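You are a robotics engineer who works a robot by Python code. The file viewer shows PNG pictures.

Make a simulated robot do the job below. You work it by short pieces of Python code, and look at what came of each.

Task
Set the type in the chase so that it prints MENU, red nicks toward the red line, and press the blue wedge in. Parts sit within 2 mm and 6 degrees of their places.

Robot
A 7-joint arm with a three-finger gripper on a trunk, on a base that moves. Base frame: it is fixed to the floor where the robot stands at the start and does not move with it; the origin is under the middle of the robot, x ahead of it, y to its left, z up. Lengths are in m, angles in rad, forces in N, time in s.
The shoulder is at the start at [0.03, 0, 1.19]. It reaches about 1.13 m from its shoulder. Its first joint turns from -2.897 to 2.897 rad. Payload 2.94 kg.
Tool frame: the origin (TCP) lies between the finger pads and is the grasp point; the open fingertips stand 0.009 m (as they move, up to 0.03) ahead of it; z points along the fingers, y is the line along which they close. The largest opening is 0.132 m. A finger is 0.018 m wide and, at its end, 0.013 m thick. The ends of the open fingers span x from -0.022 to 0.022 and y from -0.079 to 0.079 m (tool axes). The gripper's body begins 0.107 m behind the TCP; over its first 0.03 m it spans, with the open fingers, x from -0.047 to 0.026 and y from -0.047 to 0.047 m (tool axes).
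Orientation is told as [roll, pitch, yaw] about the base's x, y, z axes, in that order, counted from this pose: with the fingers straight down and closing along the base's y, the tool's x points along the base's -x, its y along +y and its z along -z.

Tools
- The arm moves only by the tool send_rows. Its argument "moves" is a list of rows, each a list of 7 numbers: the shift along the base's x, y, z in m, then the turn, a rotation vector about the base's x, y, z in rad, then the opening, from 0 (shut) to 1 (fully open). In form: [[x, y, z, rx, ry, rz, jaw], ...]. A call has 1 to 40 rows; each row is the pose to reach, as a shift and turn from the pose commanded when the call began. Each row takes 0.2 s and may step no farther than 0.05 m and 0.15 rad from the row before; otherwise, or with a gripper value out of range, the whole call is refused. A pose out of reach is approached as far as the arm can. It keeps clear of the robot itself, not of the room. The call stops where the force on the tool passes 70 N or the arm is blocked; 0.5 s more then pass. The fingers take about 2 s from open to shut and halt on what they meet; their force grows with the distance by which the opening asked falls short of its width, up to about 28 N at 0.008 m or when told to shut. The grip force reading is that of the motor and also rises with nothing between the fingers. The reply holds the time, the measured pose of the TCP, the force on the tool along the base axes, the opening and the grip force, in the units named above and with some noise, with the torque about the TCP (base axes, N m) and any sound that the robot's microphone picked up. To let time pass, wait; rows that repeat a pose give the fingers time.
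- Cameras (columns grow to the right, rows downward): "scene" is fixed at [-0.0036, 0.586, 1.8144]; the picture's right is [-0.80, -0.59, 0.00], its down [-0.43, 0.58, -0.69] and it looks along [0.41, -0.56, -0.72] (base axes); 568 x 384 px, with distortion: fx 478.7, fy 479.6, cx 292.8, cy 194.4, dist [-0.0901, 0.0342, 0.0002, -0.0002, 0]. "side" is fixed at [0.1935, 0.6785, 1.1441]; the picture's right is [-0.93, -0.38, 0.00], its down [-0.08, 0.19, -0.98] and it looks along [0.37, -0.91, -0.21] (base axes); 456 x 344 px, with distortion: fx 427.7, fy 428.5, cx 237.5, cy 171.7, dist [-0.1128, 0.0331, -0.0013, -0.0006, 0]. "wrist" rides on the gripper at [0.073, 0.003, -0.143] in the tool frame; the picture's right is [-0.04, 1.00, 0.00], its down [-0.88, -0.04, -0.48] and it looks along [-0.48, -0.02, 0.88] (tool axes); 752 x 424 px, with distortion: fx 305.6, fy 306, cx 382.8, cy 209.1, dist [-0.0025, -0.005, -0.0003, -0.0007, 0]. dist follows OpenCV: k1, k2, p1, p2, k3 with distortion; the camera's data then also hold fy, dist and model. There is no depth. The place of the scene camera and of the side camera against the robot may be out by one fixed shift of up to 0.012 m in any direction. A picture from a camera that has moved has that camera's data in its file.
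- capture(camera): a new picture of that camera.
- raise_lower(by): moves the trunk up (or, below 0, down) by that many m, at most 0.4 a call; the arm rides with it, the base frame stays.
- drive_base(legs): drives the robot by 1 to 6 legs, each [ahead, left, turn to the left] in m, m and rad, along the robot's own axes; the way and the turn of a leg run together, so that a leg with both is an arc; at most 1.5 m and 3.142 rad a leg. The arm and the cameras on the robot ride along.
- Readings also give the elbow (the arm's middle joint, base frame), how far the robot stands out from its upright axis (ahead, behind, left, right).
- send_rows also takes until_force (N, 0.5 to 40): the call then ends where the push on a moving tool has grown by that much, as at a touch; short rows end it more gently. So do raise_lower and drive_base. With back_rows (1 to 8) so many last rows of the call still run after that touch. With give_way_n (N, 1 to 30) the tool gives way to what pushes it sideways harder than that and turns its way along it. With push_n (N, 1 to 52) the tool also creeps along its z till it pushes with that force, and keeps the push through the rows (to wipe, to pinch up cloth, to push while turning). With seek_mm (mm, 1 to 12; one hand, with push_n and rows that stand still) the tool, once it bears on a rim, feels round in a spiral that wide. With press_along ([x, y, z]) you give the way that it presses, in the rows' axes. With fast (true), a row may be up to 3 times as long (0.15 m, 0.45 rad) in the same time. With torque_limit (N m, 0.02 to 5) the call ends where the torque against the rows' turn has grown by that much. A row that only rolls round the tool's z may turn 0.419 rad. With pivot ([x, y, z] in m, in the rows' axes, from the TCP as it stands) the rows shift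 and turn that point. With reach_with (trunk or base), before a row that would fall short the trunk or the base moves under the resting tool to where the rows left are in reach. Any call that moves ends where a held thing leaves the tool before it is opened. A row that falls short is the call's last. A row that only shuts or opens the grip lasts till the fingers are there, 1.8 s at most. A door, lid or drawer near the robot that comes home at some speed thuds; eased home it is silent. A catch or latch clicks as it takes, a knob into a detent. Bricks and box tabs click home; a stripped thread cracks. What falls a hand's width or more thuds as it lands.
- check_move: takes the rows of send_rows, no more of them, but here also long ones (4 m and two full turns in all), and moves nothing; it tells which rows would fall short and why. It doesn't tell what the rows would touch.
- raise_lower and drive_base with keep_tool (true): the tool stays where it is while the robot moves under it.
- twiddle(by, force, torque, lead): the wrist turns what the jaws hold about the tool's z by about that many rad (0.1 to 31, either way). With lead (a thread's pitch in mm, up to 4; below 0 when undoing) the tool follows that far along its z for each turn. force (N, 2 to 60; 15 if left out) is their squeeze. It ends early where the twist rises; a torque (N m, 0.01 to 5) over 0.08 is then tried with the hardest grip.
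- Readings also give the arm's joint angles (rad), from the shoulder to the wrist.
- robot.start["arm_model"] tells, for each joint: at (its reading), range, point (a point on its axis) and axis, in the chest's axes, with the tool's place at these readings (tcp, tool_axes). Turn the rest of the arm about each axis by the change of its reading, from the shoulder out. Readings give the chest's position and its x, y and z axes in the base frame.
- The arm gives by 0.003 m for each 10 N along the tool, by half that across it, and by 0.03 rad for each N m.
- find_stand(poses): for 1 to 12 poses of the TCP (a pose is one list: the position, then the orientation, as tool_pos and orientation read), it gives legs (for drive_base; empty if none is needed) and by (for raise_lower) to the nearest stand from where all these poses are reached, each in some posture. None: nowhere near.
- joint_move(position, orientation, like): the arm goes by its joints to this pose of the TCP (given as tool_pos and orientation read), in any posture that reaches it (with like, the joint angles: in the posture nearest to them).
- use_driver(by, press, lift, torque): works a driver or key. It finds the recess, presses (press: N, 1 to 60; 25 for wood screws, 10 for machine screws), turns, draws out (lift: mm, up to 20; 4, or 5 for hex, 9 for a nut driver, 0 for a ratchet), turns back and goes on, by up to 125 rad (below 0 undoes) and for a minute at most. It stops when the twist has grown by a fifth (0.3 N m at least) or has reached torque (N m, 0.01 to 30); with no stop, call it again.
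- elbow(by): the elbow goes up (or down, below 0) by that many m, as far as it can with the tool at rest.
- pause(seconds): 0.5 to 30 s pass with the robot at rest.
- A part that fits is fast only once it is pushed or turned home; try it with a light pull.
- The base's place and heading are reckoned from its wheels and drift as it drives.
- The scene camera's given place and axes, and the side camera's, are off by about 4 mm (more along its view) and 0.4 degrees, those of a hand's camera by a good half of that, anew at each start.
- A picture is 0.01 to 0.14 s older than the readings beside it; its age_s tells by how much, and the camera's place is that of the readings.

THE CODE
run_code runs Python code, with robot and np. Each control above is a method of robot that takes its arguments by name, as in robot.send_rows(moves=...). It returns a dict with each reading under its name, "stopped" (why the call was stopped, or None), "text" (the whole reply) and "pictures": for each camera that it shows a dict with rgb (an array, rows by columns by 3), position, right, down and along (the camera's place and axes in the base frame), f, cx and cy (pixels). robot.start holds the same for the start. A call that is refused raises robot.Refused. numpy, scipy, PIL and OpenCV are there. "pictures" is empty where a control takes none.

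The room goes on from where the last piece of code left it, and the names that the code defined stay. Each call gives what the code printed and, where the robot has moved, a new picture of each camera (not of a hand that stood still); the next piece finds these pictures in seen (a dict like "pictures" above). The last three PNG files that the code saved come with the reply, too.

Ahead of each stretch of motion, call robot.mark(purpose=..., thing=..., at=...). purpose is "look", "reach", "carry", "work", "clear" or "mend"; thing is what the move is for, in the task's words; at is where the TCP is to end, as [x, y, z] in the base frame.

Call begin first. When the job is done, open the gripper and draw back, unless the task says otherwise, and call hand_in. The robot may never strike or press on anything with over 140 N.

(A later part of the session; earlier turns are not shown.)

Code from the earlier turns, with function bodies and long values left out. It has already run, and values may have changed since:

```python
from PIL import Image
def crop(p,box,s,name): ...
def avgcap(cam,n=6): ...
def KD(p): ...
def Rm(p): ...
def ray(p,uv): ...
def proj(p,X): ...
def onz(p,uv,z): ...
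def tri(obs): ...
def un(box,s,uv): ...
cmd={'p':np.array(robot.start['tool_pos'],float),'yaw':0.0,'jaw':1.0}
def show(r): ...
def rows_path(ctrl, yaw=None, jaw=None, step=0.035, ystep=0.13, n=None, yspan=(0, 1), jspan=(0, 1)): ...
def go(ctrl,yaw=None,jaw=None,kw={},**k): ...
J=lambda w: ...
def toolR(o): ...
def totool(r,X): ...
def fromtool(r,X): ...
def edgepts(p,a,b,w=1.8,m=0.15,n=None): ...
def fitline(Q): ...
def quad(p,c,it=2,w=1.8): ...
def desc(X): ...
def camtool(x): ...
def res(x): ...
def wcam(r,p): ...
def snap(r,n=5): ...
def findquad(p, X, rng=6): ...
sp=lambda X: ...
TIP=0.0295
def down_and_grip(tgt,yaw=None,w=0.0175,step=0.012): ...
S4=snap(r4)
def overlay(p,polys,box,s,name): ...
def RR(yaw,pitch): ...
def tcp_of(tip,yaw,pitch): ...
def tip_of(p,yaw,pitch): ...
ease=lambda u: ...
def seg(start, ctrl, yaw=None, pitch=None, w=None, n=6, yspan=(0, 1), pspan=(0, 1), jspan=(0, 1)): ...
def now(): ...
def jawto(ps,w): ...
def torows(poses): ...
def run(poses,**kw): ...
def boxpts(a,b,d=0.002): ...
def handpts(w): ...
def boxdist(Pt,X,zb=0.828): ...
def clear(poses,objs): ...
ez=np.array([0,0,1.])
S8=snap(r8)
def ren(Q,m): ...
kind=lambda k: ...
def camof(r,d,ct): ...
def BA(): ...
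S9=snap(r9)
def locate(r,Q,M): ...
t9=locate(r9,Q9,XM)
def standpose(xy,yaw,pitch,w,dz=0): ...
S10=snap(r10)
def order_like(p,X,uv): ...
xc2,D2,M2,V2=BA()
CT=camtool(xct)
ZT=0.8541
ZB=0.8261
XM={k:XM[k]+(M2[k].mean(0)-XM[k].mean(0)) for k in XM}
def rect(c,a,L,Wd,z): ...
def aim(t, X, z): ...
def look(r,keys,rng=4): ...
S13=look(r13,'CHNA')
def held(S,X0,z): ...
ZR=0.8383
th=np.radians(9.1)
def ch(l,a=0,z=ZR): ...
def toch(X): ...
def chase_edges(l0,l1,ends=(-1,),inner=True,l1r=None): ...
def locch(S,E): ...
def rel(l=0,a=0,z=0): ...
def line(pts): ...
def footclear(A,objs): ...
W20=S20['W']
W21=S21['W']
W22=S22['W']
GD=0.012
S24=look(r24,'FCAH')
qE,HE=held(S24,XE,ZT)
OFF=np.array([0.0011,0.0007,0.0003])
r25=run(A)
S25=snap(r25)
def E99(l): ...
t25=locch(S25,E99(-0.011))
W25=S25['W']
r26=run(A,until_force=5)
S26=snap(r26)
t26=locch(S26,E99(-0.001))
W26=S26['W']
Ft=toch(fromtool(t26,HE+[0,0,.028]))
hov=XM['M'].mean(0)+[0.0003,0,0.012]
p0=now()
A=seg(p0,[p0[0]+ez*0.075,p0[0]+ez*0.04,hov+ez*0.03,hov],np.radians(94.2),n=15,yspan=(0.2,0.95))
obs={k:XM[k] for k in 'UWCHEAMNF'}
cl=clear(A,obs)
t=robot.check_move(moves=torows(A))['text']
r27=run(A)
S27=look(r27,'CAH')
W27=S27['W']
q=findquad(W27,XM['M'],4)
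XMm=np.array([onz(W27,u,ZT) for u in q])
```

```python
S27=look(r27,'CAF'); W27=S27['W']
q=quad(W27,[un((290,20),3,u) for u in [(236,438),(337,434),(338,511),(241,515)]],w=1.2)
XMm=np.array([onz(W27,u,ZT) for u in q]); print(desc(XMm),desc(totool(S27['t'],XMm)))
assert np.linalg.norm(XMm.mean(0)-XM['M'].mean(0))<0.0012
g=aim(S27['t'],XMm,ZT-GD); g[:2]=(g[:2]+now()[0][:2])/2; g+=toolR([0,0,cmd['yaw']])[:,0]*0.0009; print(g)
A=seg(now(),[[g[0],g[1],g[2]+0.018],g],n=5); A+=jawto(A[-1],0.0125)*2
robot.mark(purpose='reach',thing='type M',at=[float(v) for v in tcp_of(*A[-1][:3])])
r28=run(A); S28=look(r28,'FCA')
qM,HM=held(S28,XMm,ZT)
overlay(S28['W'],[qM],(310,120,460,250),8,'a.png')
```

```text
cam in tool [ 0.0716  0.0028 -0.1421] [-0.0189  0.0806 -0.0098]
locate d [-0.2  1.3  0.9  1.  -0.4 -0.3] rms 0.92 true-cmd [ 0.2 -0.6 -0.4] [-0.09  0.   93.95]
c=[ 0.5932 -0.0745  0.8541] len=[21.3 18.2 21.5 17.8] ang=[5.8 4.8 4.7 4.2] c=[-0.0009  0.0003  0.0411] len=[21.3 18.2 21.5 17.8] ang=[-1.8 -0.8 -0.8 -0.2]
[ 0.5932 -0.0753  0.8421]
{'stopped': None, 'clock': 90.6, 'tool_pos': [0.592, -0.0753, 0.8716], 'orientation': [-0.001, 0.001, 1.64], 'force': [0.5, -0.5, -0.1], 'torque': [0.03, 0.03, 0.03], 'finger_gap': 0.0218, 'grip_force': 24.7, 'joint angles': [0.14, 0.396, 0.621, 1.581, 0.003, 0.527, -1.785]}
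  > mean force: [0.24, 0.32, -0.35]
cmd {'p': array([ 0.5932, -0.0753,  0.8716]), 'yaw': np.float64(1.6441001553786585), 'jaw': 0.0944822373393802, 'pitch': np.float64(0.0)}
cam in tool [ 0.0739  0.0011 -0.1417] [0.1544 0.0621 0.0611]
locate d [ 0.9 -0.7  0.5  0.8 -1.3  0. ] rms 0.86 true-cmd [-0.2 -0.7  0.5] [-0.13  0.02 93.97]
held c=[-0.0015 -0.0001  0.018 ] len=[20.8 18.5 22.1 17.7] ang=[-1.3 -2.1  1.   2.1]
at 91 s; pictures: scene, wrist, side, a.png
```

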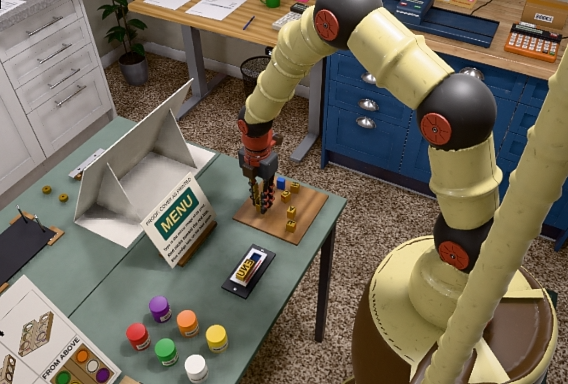

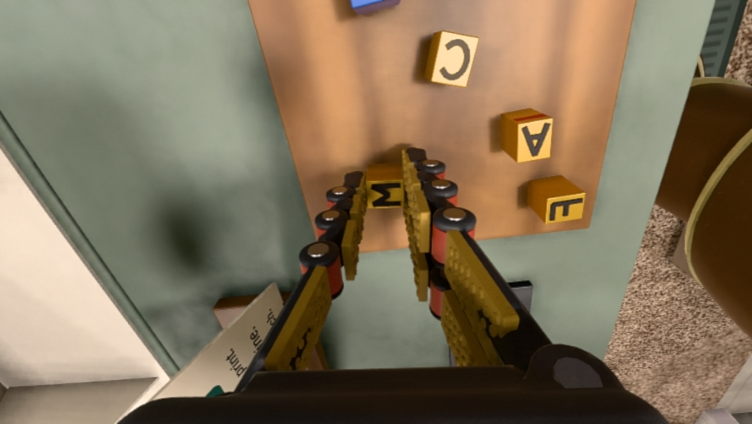

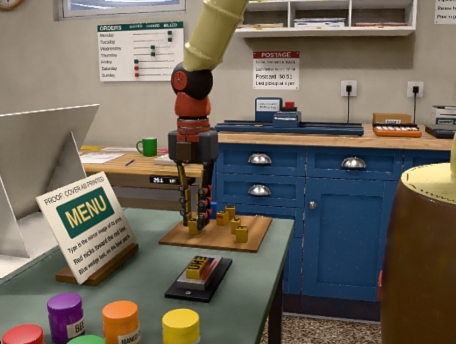

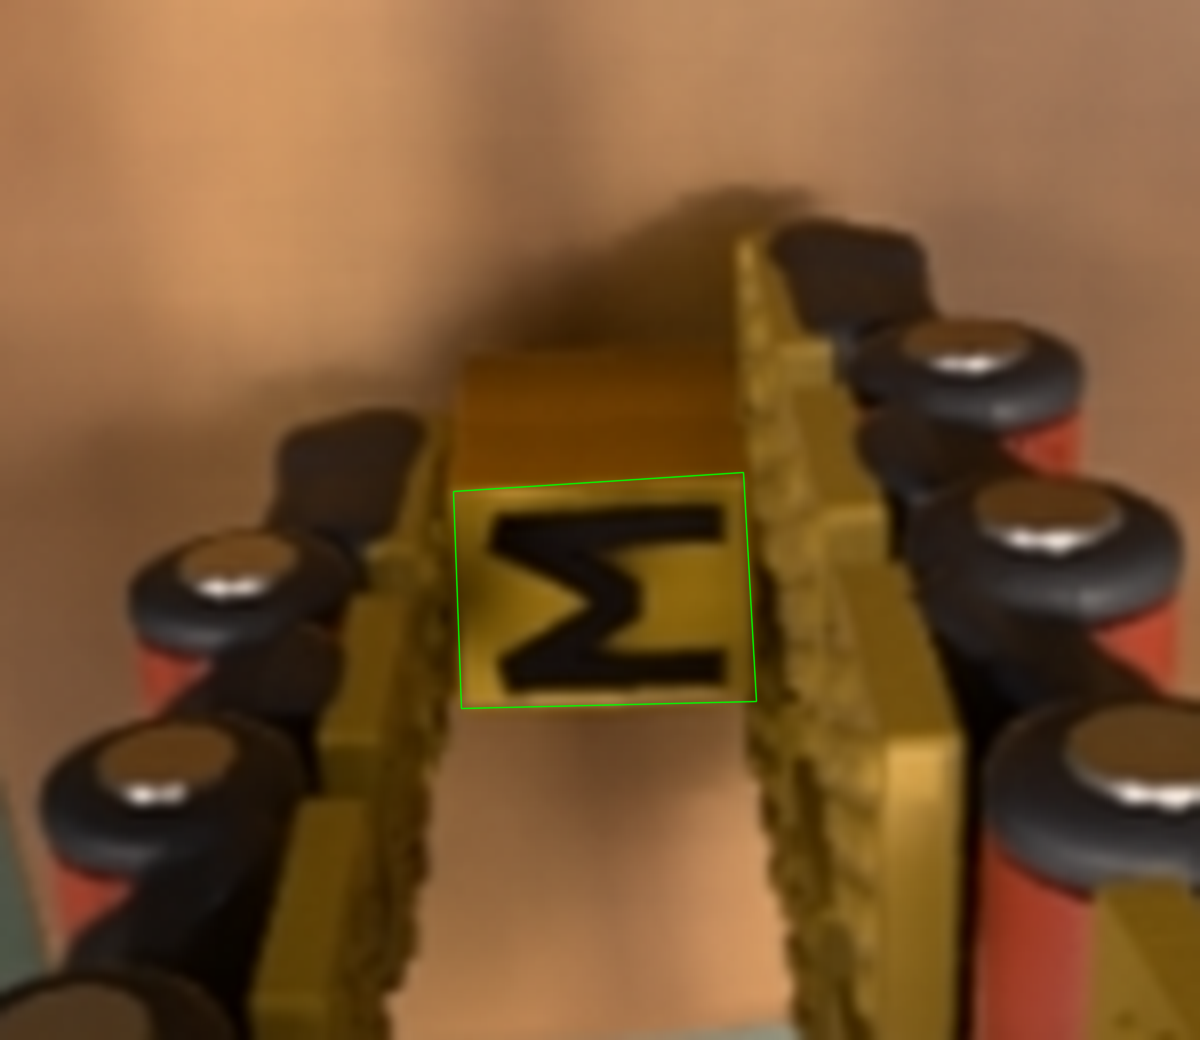

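```python
print('end wall foot',toch([onz(W22,un((310,90),6,(465,967)),ZB),onz(W21,un((310,60),6,(465,1020)),ZB),onz(W20,un((310,60),6,(465,986)),ZB)]))
del XM['M']
OFF=np.array([0.0005,0.0005,0.0])
hov=ch(-0.0338,-0.0001,0.858)-OFF; p0=now()
A=seg(p0,[p0[0]+ez*0.055,p0[0]+ez*0.025,hov+ez*0.025,hov+ez*0.004],th+np.pi/2,n=14,yspan=(0.2,0.9))
A+=seg(A[-1],[hov],n=2)
obs={k:XM[k] for k in 'UNEAF'}
cl=clear([(a[0],a[1],a[2],.022) for a in A],obs); print(cl,footclear(A,obs))
t=robot.check_move(moves=torows(A))['text']; print(t); assert t.startswith('every') and min(footclear(A,obs).values())>8 and min(cl.values())>2.5
robot.mark(purpose='carry',thing='type M',at=[float(v) for v in ch(-0.021,0,0.872)])
r29=run(A); S29=snap(r29)
EM=[(ch(-0.053,0.0222),ch(-0.036,0.0222)),(ch(-0.0538,-0.009),ch(-0.0538,0.021)),(ch(-0.044,0.0118),ch(-0.039,0.0118)),(ch(-0.0447,-0.009),ch(-0.0447,0.011))]
PL=[(ch(-0.073,0.034,ZB),ch(-0.03,0.034,ZB)),(ch(-0.073,-0.034,ZB),ch(-0.04,-0.034,ZB)),(ch(-0.074,-0.032,ZB),ch(-0.074,0.032,ZB))]
for e in PL: print('plate edge',toch([onz(W26,u,ZB) for u in edgepts(S26['wrist'],*proj(W26,e),w=2.5,n=6)]).round(1)[[0,-1]].ravel())
t29=locch(S29,EM+PL[:2]); W29=S29['W']
Ft=toch(fromtool(t29,HM+[0,0,.028])); print('foot',Ft.mean(0))
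overlay(W29,[qM,proj(W29,XM['in']),proj(W29,XM['out'])]+[proj(W29,XM[k]) for k in 'UNE'],(310,90,470,285),6,'a.png')
```

```text
end wall foot [[-43.8315   0.1128 -12.2   ]
 [-43.3526   0.3591 -12.2   ]
 [-43.2422  -0.1512 -12.2   ]]
{'U': 38.2, 'N': 20.2, 'E': 3.8, 'A': 42.8, 'F': 45.2, 'board': 20.4} {'U': 51.1, 'N': 32.9, 'E': 14.5, 'A': 57.8, 'F': 57.2}
every row is in reach
{'stopped': None, 'clock': 94.1, 'tool_pos': [0.4964, 0.0628, 0.8874], 'orientation': [0.0, -0.001, 1.732], 'force': [0.2, -0.1, -0.7], 'torque': [-0.04, -0.03, 0.02], 'finger_gap': 0.0218, 'grip_force': 25.4, 'joint angles': [-0.134, 0.188, 0.698, 1.824, 0.0, 0.414, -1.595]}
cmd {'p': array([0.4975, 0.0634, 0.8875]), 'yaw': np.float64(1.7296212887263804), 'jaw': np.float64(0.0944822373393802), 'pitch': np.float64(0.0)}
cam in tool [ 0.0728  0.0015 -0.1424] [ 0.1065 -0.0814 -0.1271]
plate edge [-67.1  34.9 -12.2 -37.   35.1 -12.2]
plate edge [-68.4 -34.  -12.2 -45.3 -33.8 -12.2]
plate edge [-74.4 -22.5 -12.2 -74.4  22.3 -12.2]
d [ 1.6  1.9 -5.   0.1  1.4 -3.1] edge res px [-0.51, -0.02, 0.06, 0.03, 0.53, -0.06] true-cmd [ 0.5  1.3 -5.1] [ 0.08 -0.08 99.06]
tip in chase [-32.9583   0.01    14.6338]
foot [-31.4278   0.0803  -1.8443]
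at 94 s; pictures: scene, wrist, side, a.png
```

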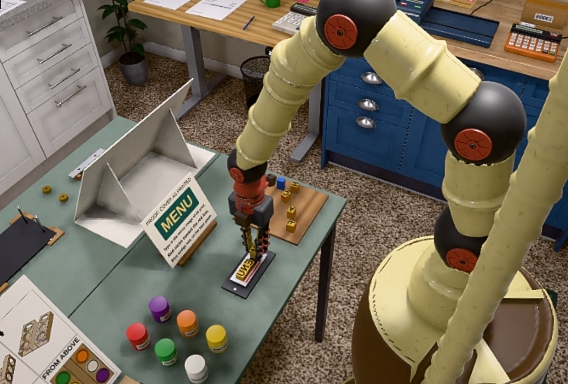

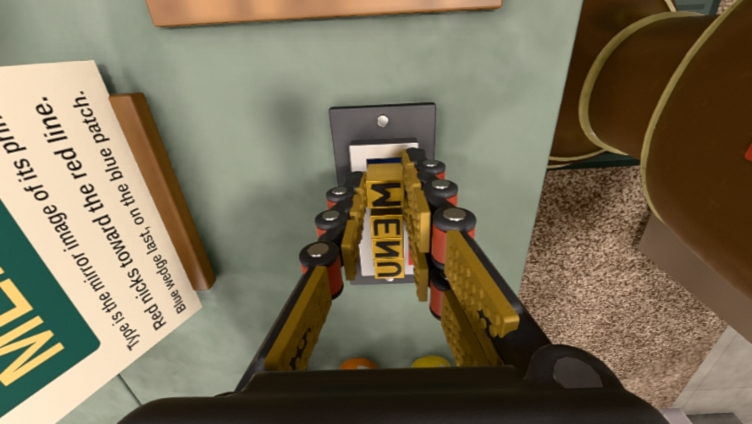

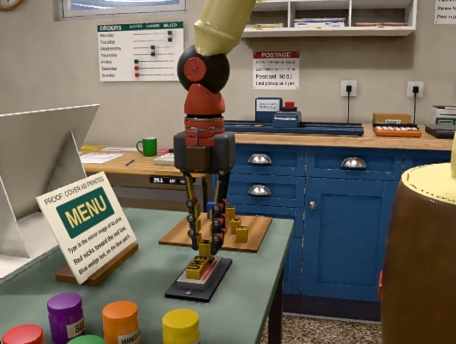

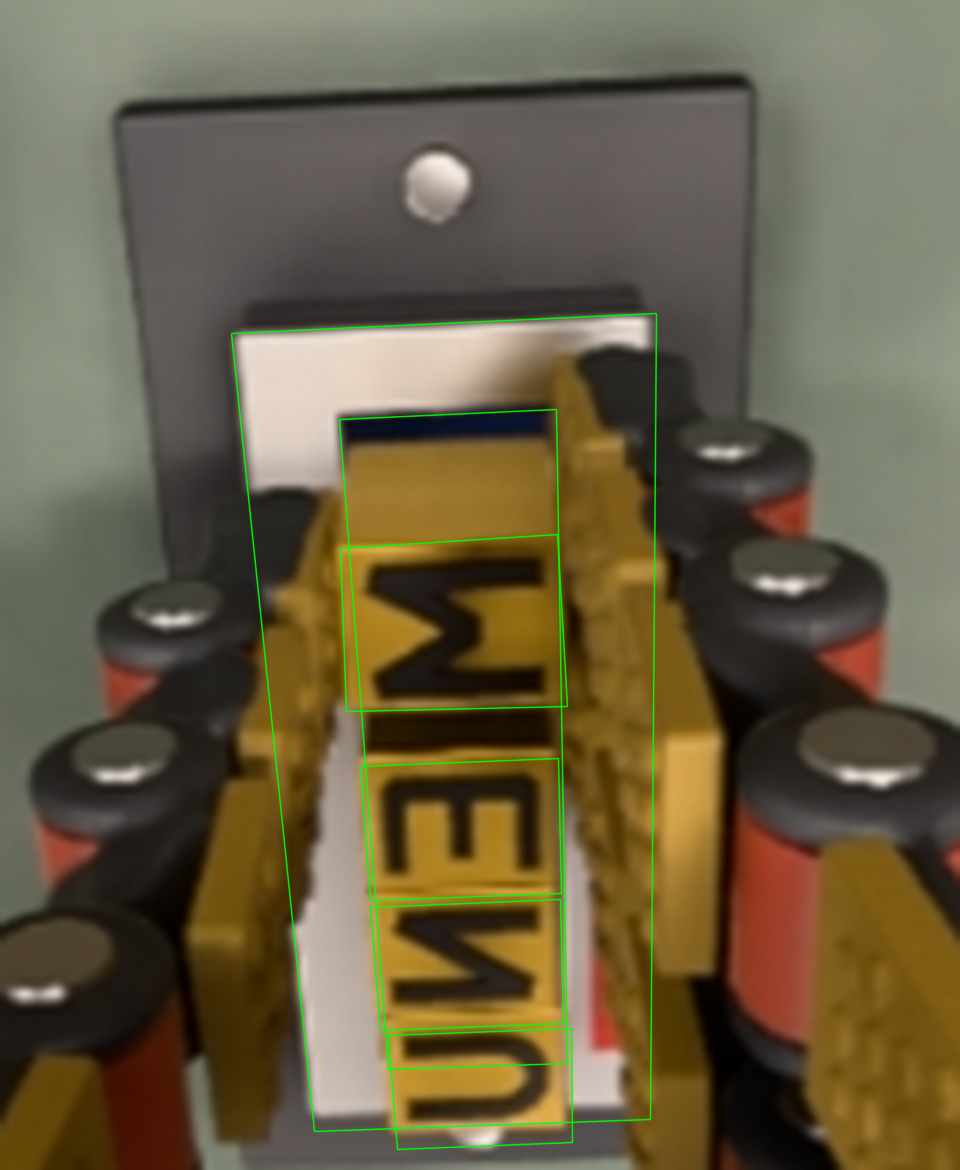

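```python
PL=[(ch(-0.073,0.0350,ZB),ch(-0.036,0.0351,ZB)),(ch(-0.073,-0.034,ZB),ch(-0.045,-0.0338,ZB))]
FAR=[(ch(0.0538,0.013),ch(0.0538,0.021))]
t29=locch(S29,EM+PL+FAR); W29=S29['W']
Ft=toch(fromtool(t29,HM+[0,0,.028])); print('foot',Ft.mean(0))
print('foot edge seen',toch([onz(W29,un((310,90),6,u),ZR+Ft[:,2].mean()/1000) for u in [(347,446),(548,437)]]))
overlay(W29,[qM,proj(W29,XM['in']),proj(W29,XM['out'])]+[proj(W29,XM[k]) for k in 'UNE'],(330,130,450,285),8,'a.png')
```

```text
d [ 1.5  0.8 -2.4  6.3 -1.7  7.6] edge res px [0.05, -0.0, 0.34, -0.07, -0.07, -0.41, 0.12] true-cmd [ 0.4  0.2 -2.5] [-0.15 -0.4  99.67]
tip in chase [-33.8723  -0.151   17.2421]
foot [-32.2477  -0.0319   0.7733]
foot edge seen [[-41.0341  11.0777   0.7733]
 [-41.3025 -10.805    0.7733]]
at 94 s; pictures: a.png
```

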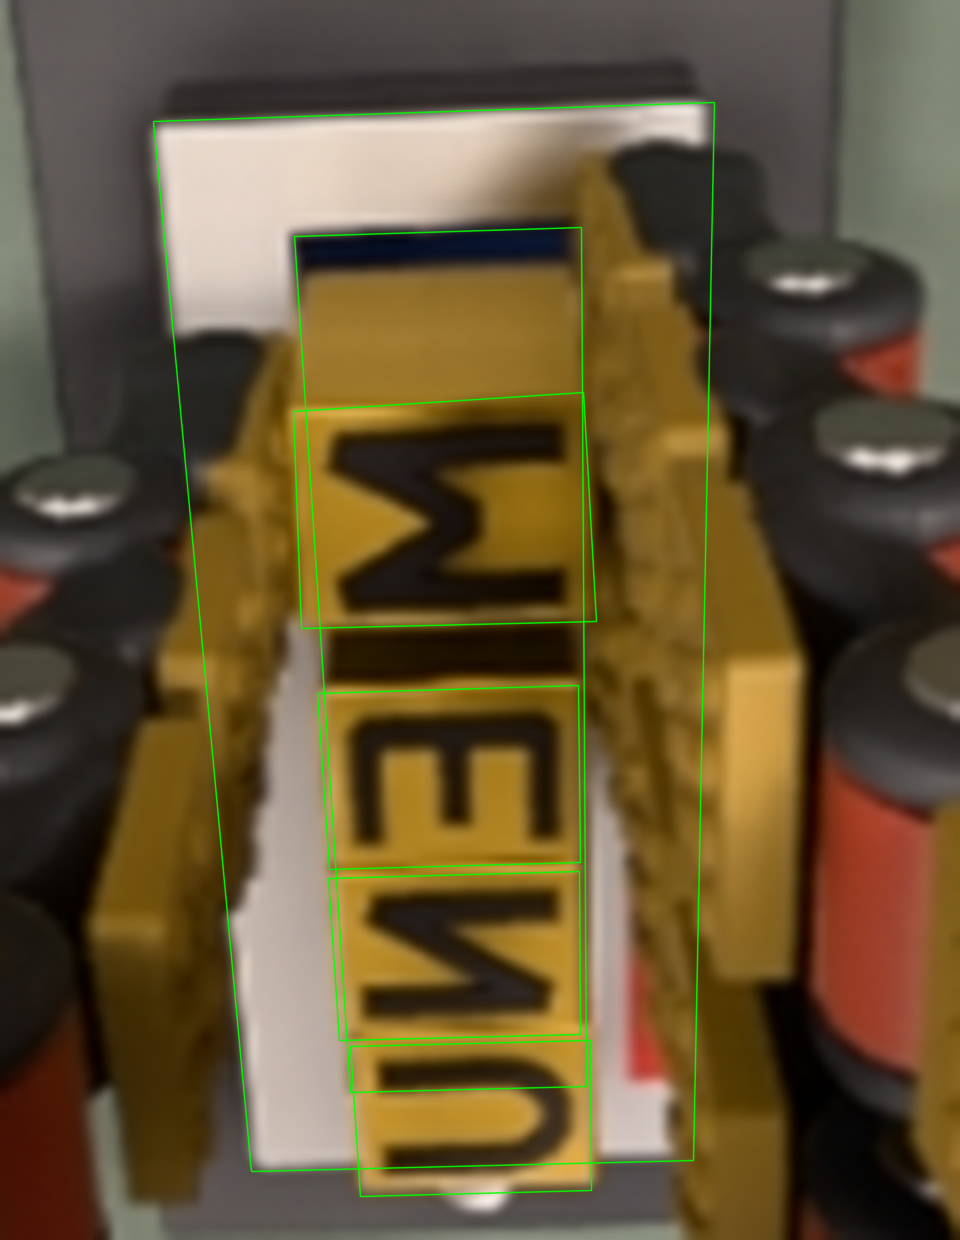

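```python
A=line([rel(0,0.15,-0.9),rel(0,0.15,-2.4),rel(0,0.15,-4.7),rel(0,0.1,-7.7),rel(0.1,0,-10.8),rel(0.8,-0.15,-13),rel(2.8,-0.2,-13.8),rel(5.8,-0.2,-14.2),rel(9,-0.15,-14.4),rel(11.4,-0.1,-14.7),rel(12.6,0,-15.2)]); A+=[A[-1]]*2
r30=run(A,until_force=5); S30=snap(r30)
t30=locch(S30,E99(-0.02)+FAR); W30=S30['W']
Ft=toch(fromtool(t30,HM+[0,0,.028])); print('foot',Ft.mean(0))
overlay(W30,[qM,proj(W30,XM['out'])]+[proj(W30,XM[k]) for k in 'UNE'],(320,105,460,285),7,'a.png')
```

```text
{'stopped': "stopped in row 8: the force on the tool changed by as much as was asked; the commanded pose now lies on the row's line, as far along as the tool got", 'clock': 96.3, 'tool_pos': [0.4964, 0.0655, 0.874], 'orientation': [0.0, 0.0, 1.732], 'force': [-0.2, -2.4, -1.3], 'torque': [-0.01, 0.01, 0.08], 'finger_gap': 0.0218, 'grip_force': 24.8, 'joint angles': [-0.141, 0.213, 0.71, 1.812, -0.005, 0.393, -1.587]}
cmd {'p': array([0.4964, 0.0655, 0.874 ]), 'yaw': 1.732, 'jaw': np.float64(0.0944822373393802), 'pitch': 0.0}
cam in tool [ 0.0737  0.0004 -0.1422] [ 0.2722 -0.0766 -0.0166]
d [ 1.1 -0.2 -0.6 -1.1 -0.2  1.9] edge res px [-0.19, 0.37, 0.24, -0.2, 0.18, -0.06] true-cmd [ 1.1 -0.2 -0.6] [ 0.    0.06 99.34]
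tip in chase [-32.3477  -0.2974   5.6222]
foot [-30.8565  -0.213  -10.8595]
at 96 s; pictures: scene, wrist, side, a.png
```

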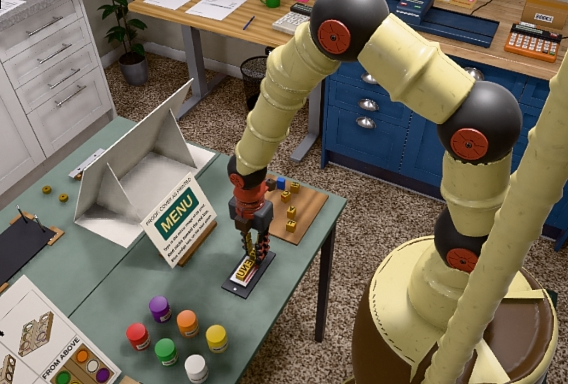

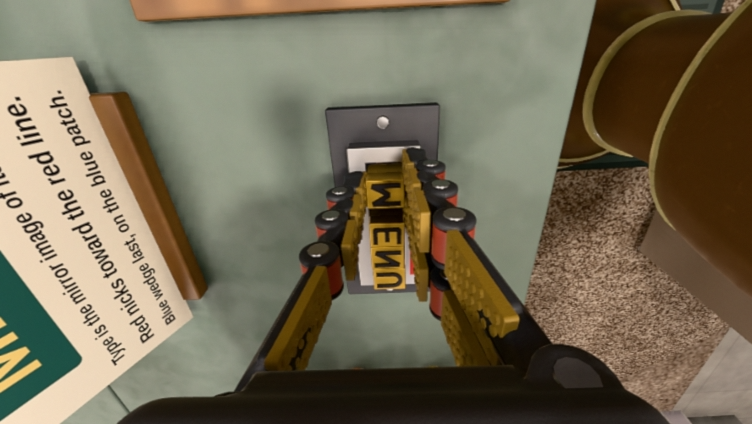

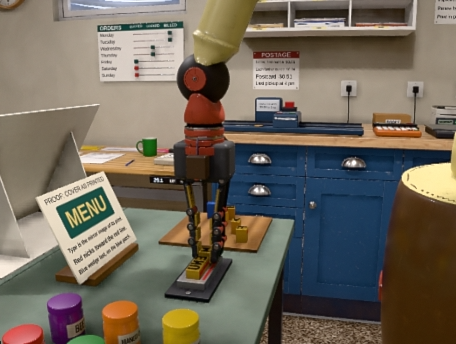

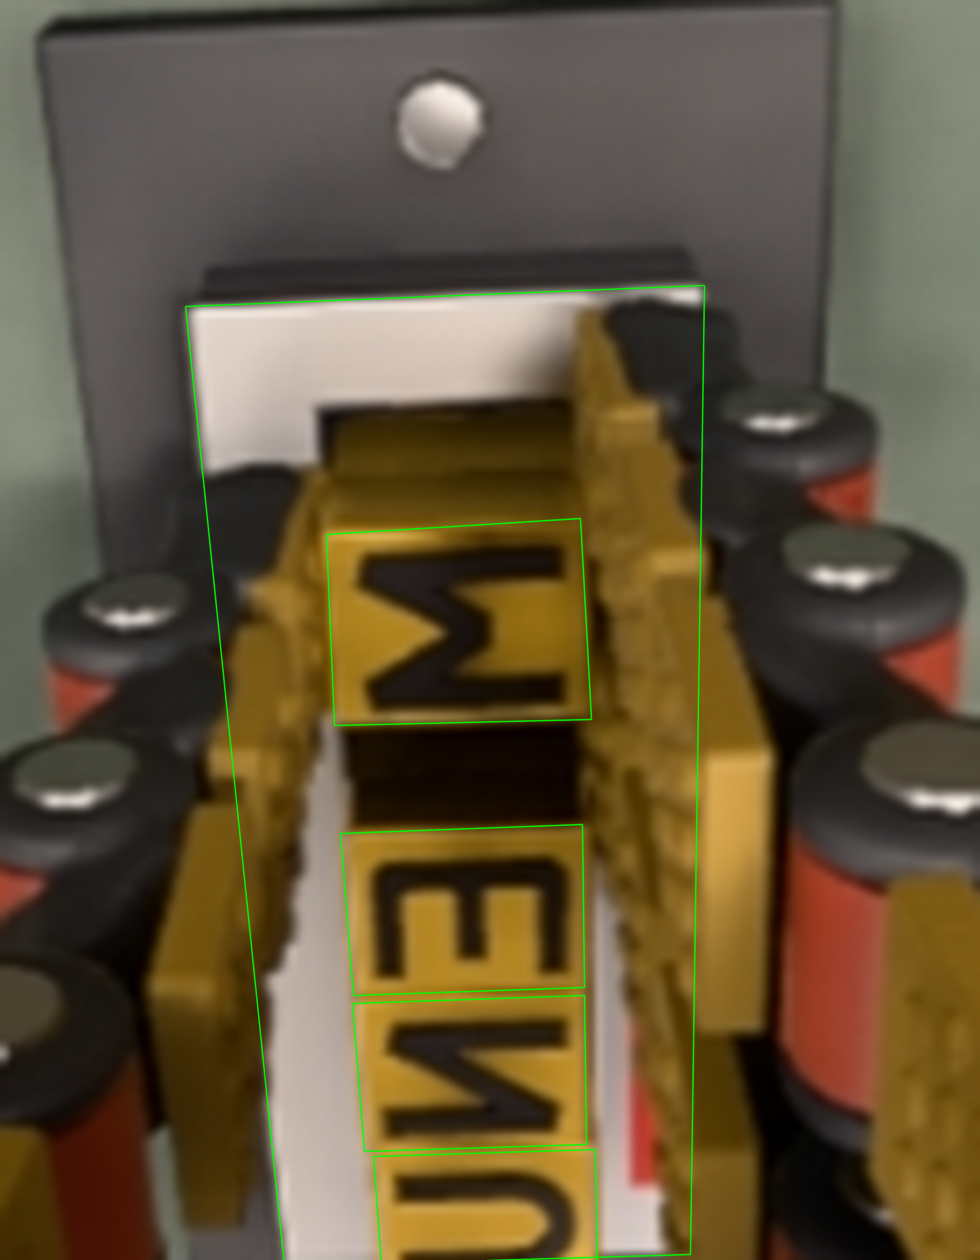

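```python
t_,y_,p_,w_=now()
def P_(l,a,z,dy): return (rel(l,a,z),y_+np.radians(dy),p_,w_)
A=[P_(-1.2,-0.4,0,0.8),P_(-1.2,-0.8,0,2),P_(0,-0.8,0,2),P_(2,-0.8,-0.1,2),P_(4.5,-0.6,-0.2,1.6),P_(7,-0.3,-0.4,0.9),P_(9.2,-0.1,-0.7,0.3),P_(10.5,0,-1.1,0)]; A+=[A[-1]]*2
robot.mark(purpose='carry',thing='type M',at=[float(v) for v in tcp_of(*A[-1][:3])])
r31=run(A,until_force=7); S31=snap(r31)
t31=locch(S31,E99(-0.02)+FAR); W31=S31['W']
Ft=toch(fromtool(t31,HM+[0,0,.028])); print('foot',Ft.mean(0))
overlay(W31,[qM,proj(W31,XM['out'])]+[proj(W31,XM[k]) for k in 'UNE'],(320,105,460,295),7,'a.png')
```

```text
{'stopped': None, 'clock': 98.5, 'tool_pos': [0.4938, 0.0754, 0.8729], 'orientation': [-0.005, 0.002, 1.732], 'force': [0.1, -0.5, -1.1], 'torque': [0.01, -0.03, -0.02], 'finger_gap': 0.0218, 'grip_force': 24.8, 'joint angles': [-0.164, 0.211, 0.714, 1.815, -0.007, 0.38, -1.56]}
  > mean force: [0.16, 0.36, -0.77]
cmd {'p': array([0.4947, 0.0759, 0.8729]), 'yaw': np.float64(1.732), 'jaw': np.float64(0.0944822373393802), 'pitch': 0.0}
cam in tool [ 0.0723  0.0019 -0.1415] [ 0.128   0.0534 -0.0321]
d [ 1.5  0.7 -0.3 -1.3 -0.2  1.6] edge res px [-0.18, 0.08, 0.2, -0.15, 0.08, -0.08] true-cmd [ 0.5  0.2 -0.3] [-0.29  0.19 99.33]
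tip in chase [-21.3908  -0.678    4.819 ]
foot [-19.9369  -0.5105 -11.6653]
at 98 s; pictures: scene, wrist, side, a.png
```

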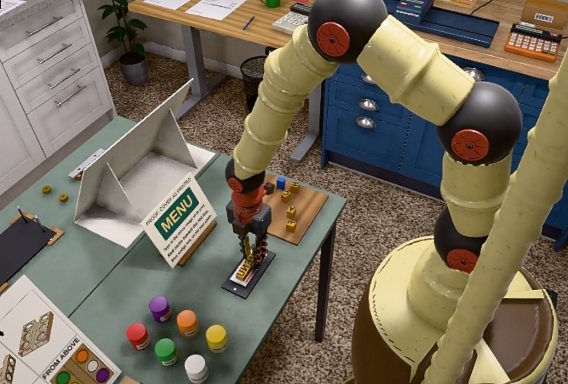

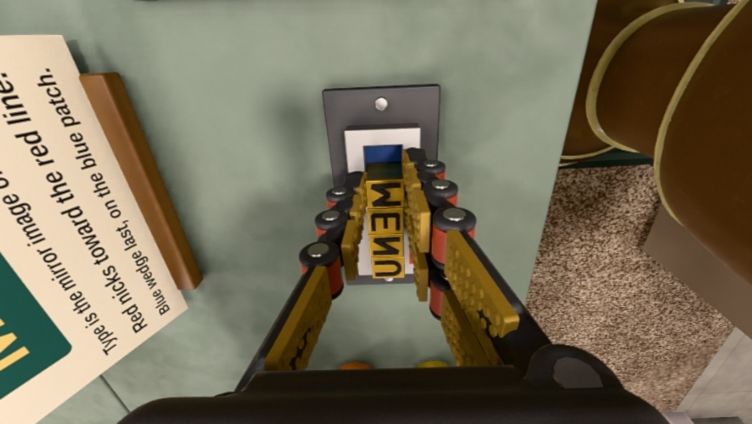

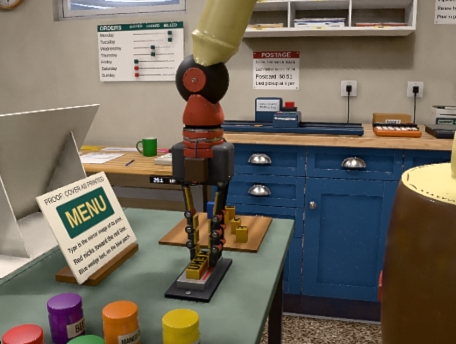

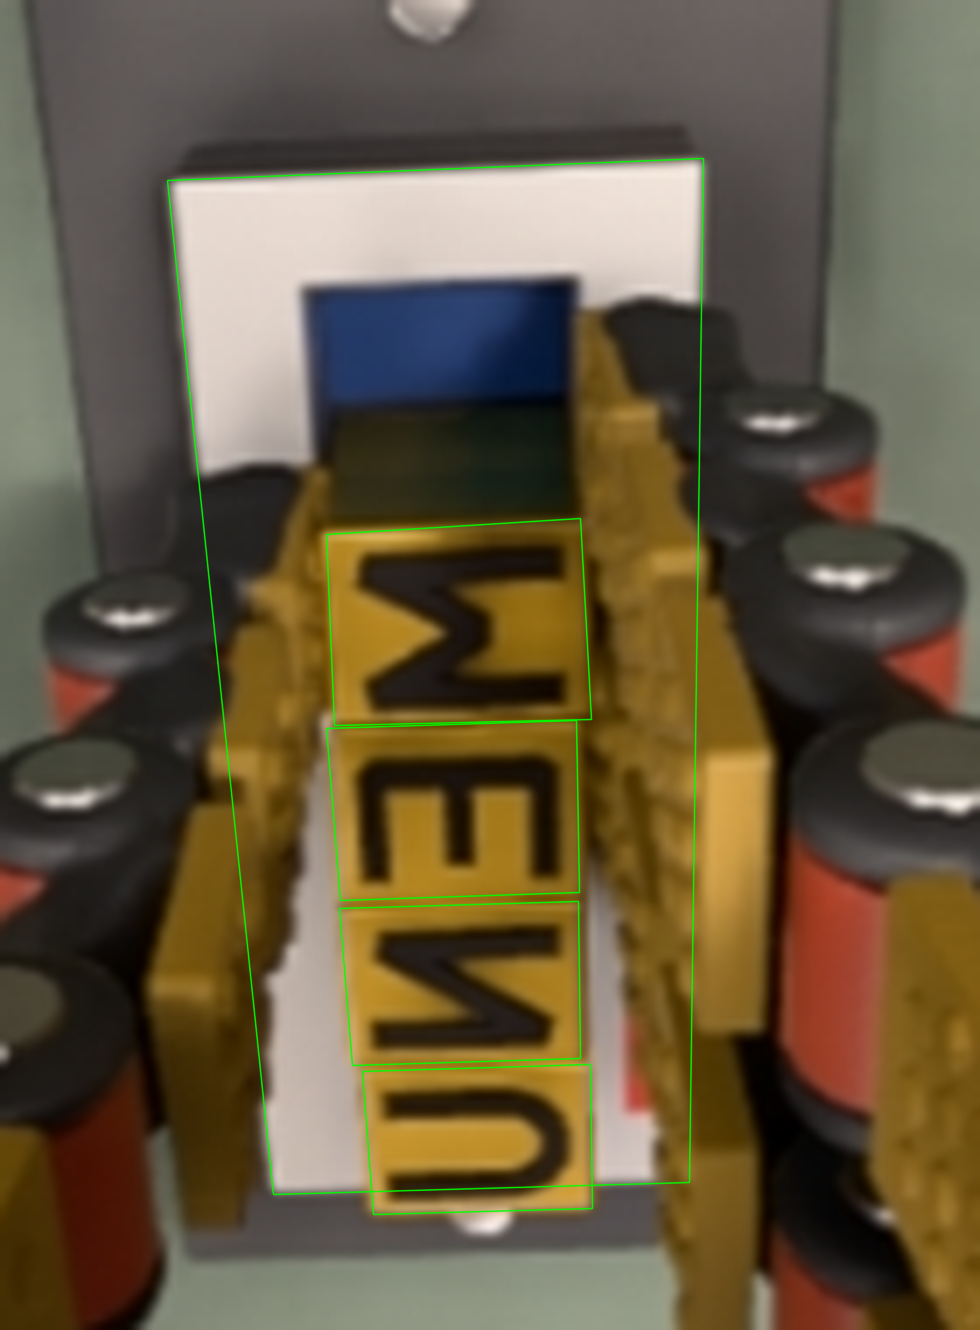

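```python
XM['M']=rect(ch(-0.0199,-0.0005),th,.0215,.0175,ZT)
XW=XM['W']; print(desc(XW))
tiles=[]
for S,t in ((S9,t9),(S24,S24['t']),(S13,S13['t']),(S4,None),(S10,None),(S8,None)):
    i={id(S4):4,id(S10):10,id(S8):8}.get(id(S))
    W=wcam(t,S['wrist']) if t is not None else {**camof(S['r'],V2[i],CT),'rgb':S['wrist']['rgb']}
    top=proj(W,XW); bot=proj(W,XW-ez*(XW[0,2]-ZB)); c=np.vstack([top,bot]).mean(0).round().astype(int)
    box=(c[0]-40,c[1]-40,c[0]+40,c[1]+40)
    W=dict(W); W['rgb']=(255*(W['rgb']/255.)**0.7).astype(np.uint8)
    overlay(W,[bot]+[np.array([a,b]) for a,b in zip(top,bot)],box,6,'t.png'); tiles.append(np.array(Image.open('t.png')))
Image.fromarray(np.vstack([np.hstack(tiles[:3]),np.hstack(tiles[3:])])).save('a.png')
import os; os.remove('t.png')
```

```text
c=[ 0.6001 -0.1739  0.8643] len=[13.6 21.1 13.6 21.1] ang=[13.9 13.9 13.9 13.9]
at 98 s; pictures: a.png
```

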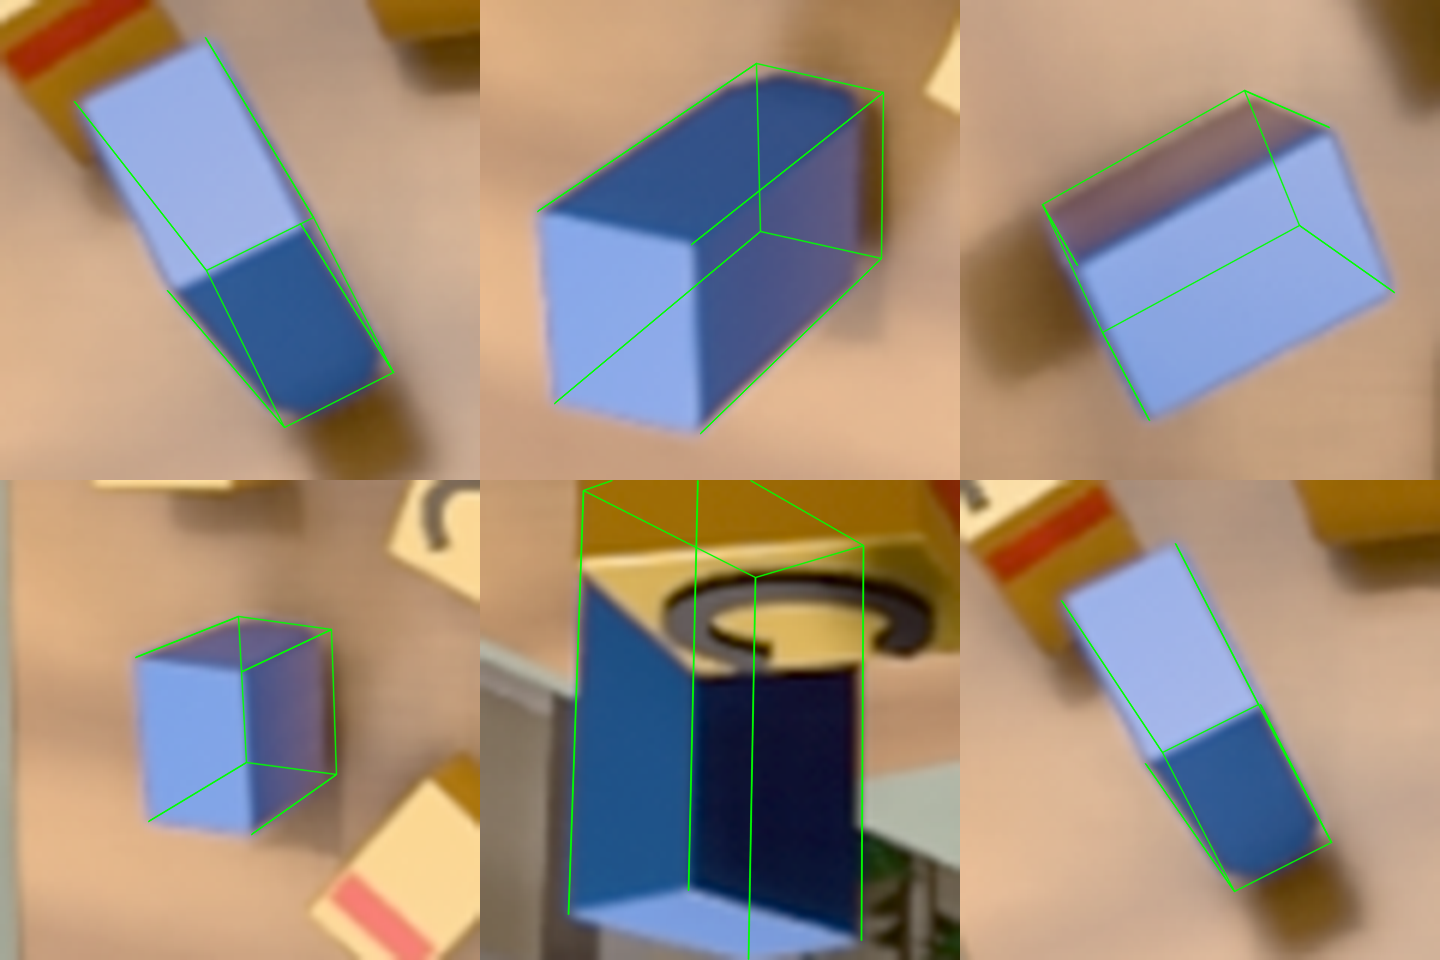

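```python
robot.mark(purpose='clear',thing='type M',at=[float(v) for v in cmd['p']])
run(jawto(now(),0.032))
hov=XW.mean(0)+[0.0005,0.0003,0.012]; p0=now(); yW=np.radians(14)
A=seg(p0,[p0[0]+ez*0.09,p0[0]+ez*0.05,hov+ez*0.035,hov],yW,w=0.027,n=20,yspan=(0.15,0.97),jspan=(0.4,0.5))
obs={k:XM[k] for k in 'UWCHEAMNF'}
cl=clear(A,obs); t=robot.check_move(moves=torows(A))['text']
print(cl,t, clear([(hov-ez*.02,yW,0,.027)],obs))
assert t.startswith('every') and min(cl.values())>3.5
robot.mark(purpose='reach',thing='blue wedge',at=[float(hov[0]),float(hov[1]),0.8565+TIP])
r32=run(A); S32=look(r32,'CAH'); W32=S32['W']
q=findquad(W32,XW,2); XW2=np.array([onz(W32,u,XW[0,2]) for u in q]); print(desc(XW2),desc(totool(S32['t'],XW2)))
overlay(W32,[q]+[proj(W32,XM[k]) for k in 'CAH'],(290,20,560,240),5,'a.png')
crop(S32['side'],(150,220,250,310),10,'b.png')
```

```text
{'stopped': None, 'clock': 99.2, 'tool_pos': [0.4942, 0.0756, 0.8734], 'orientation': [-0.004, 0.002, 1.732], 'force': [0.7, 0.0, 0.4], 'torque': [0.01, 0.0, -0.02], 'finger_gap': 0.0323, 'grip_force': 0.1, 'joint angles': [-0.166, 0.211, 0.712, 1.813, -0.009, 0.386, -1.559]}
  > mean force: [0.56, 0.16, -0.4]
cmd {'p': array([0.4947, 0.0759, 0.8729]), 'yaw': np.float64(1.732), 'jaw': 0.2418745275888133, 'pitch': 0.0}
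{'U': 26.0, 'W': 13.0, 'C': 21.8, 'H': 25.7, 'E': 3.6, 'A': 45.9, 'M': 4.0, 'N': 9.8, 'F': 51.2, 'board': 22.0} every row is in reach {'U': 280.6, 'W': 6.1, 'C': 3.1, 'H': 13.9, 'E': 244.2, 'A': 57.0, 'M': 226.1, 'N': 262.4, 'F': 103.5, 'board': 27.8}
{'stopped': None, 'clock': 104.3, 'tool_pos': [0.6015, -0.1752, 0.9036], 'orientation': [-0.004, 0.002, 0.241], 'force': [-0.6, 0.4, -0.3], 'torque': [-0.01, 0.0, -0.01], 'finger_gap': 0.0263, 'grip_force': 0.1, 'joint angles': [0.305, 0.403, 0.574, 1.524, 0.002, 0.625, -0.548]}
cmd {'p': array([ 0.6006, -0.1736,  0.9058]), 'yaw': np.float64(0.24434609527920625), 'jaw': np.float64(0.20408163265306123), 'pitch': np.float64(0.0)}
cam in tool [ 0.0725  0.0045 -0.1446] [ 0.1285 -0.0089 -0.0264]
locate d [-0.7  0.8  1.2  1.3  1.5  0.2] rms 0.66 true-cmd [ 0.2 -0.8 -1. ] [-0.14  0.18 13.82]
c=[ 0.6002 -0.1738  0.8643] len=[14.1 21.2 13.6 21.3] ang=[14.5 12.9 15.  14.3] c=[0.0003 0.0008 0.0405] len=[14.1 21.2 13.6 21.3] ang=[-0.7  0.9 -1.1 -0.5]
at 104 s; pictures: scene, wrist, side, a.png, b.png
```

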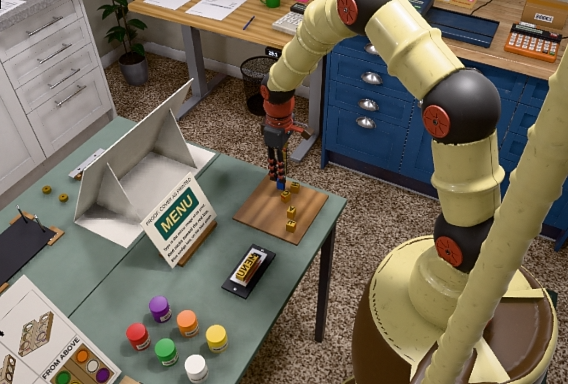

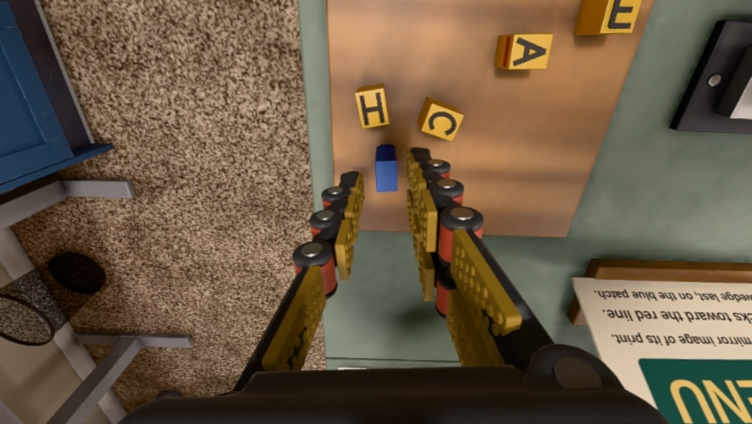

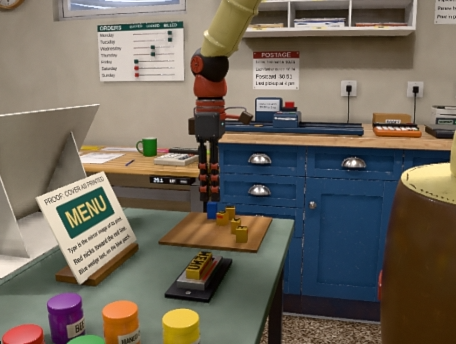

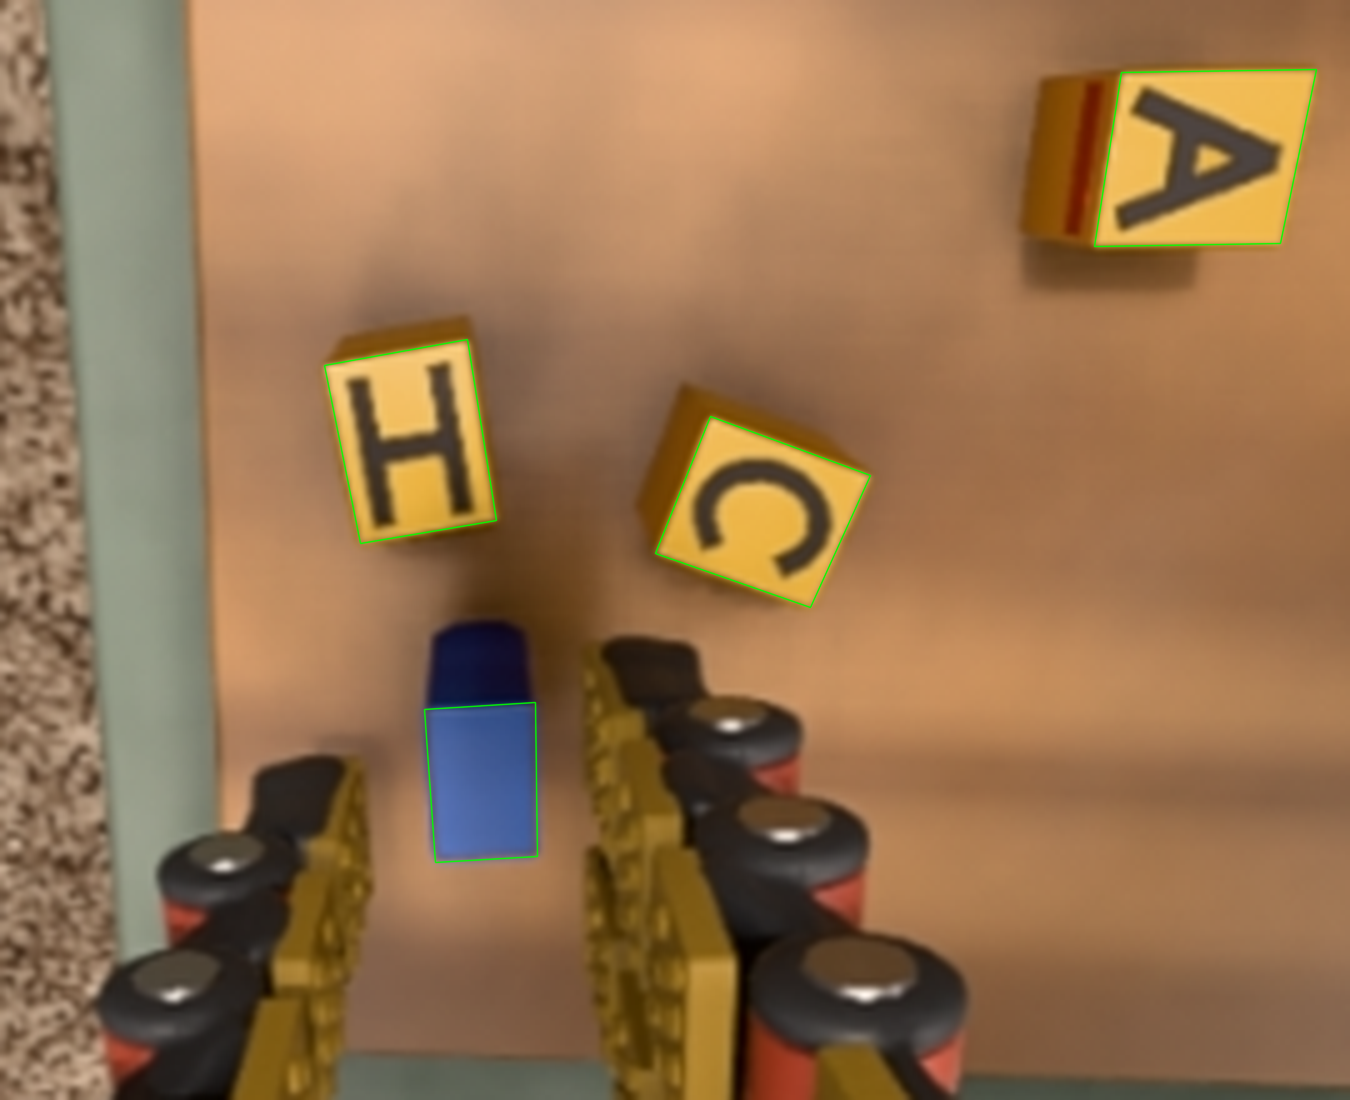

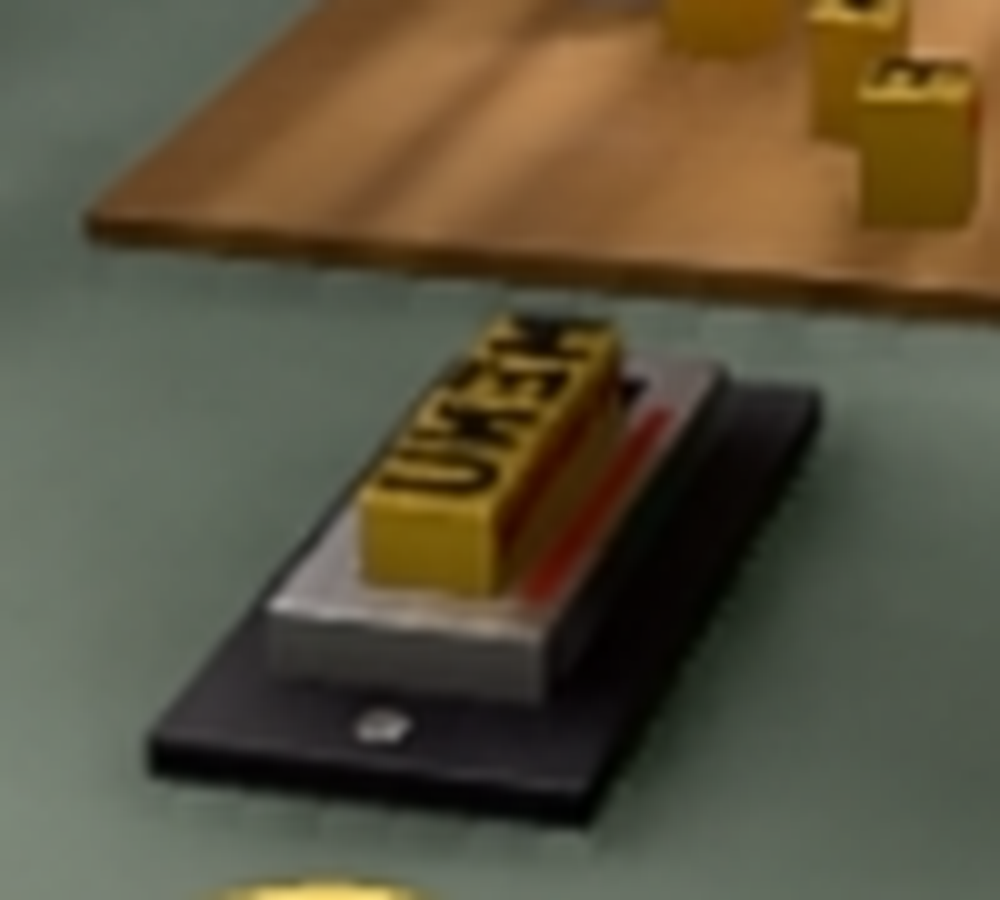

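```python
ZW=XW[0,2]
g=aim(S32['t'],XW2,ZW-0.0078); g[:2]=(g[:2]+now()[0][:2])/2
A=seg(now(),[[g[0],g[1],g[2]+0.014],g],n=5); A+=jawto(A[-1],0.004)*2
robot.mark(purpose='reach',thing='blue wedge',at=[float(v) for v in tcp_of(*A[-1][:3])])
r33=run(A); S33=look(r33,'HCA')
qW,HW=held(S33,XW2,ZW)
overlay(S33['W'],[qW],(310,120,460,250),8,'a.png')
```

```text
{'stopped': None, 'clock': 106.6, 'tool_pos': [0.6017, -0.175, 0.8859], 'orientation': [-0.004, 0.003, 0.241], 'force': [0.0, 0.8, 0.5], 'torque': [-0.01, 0.01, 0.06], 'finger_gap': 0.0145, 'grip_force': 23.6, 'joint angles': [0.305, 0.433, 0.586, 1.511, 0.002, 0.597, -0.548]}
  > mean force: [0.39, 0.28, 0.36]
cmd {'p': array([ 0.6003, -0.1733,  0.886 ]), 'yaw': np.float64(0.24434609527920625), 'jaw': 0.030234315948601664, 'pitch': np.float64(0.0)}
cam in tool [ 0.0731  0.0035 -0.1425] [ 0.0301 -0.0746  0.0162]
locate d [-1.2 -0.  -0.2  0.   0.7 -0.1] rms 0.84 true-cmd [ 0.2 -1.8 -0.3] [-0.22  0.21 13.8 ]
held c=[-0.0002 -0.0004  0.0214] len=[12.9 21.3 13.7 21.6] ang=[ 1.6 -1.9  0.3  0.1]
at 107 s; pictures: scene, wrist, side, a.png
```

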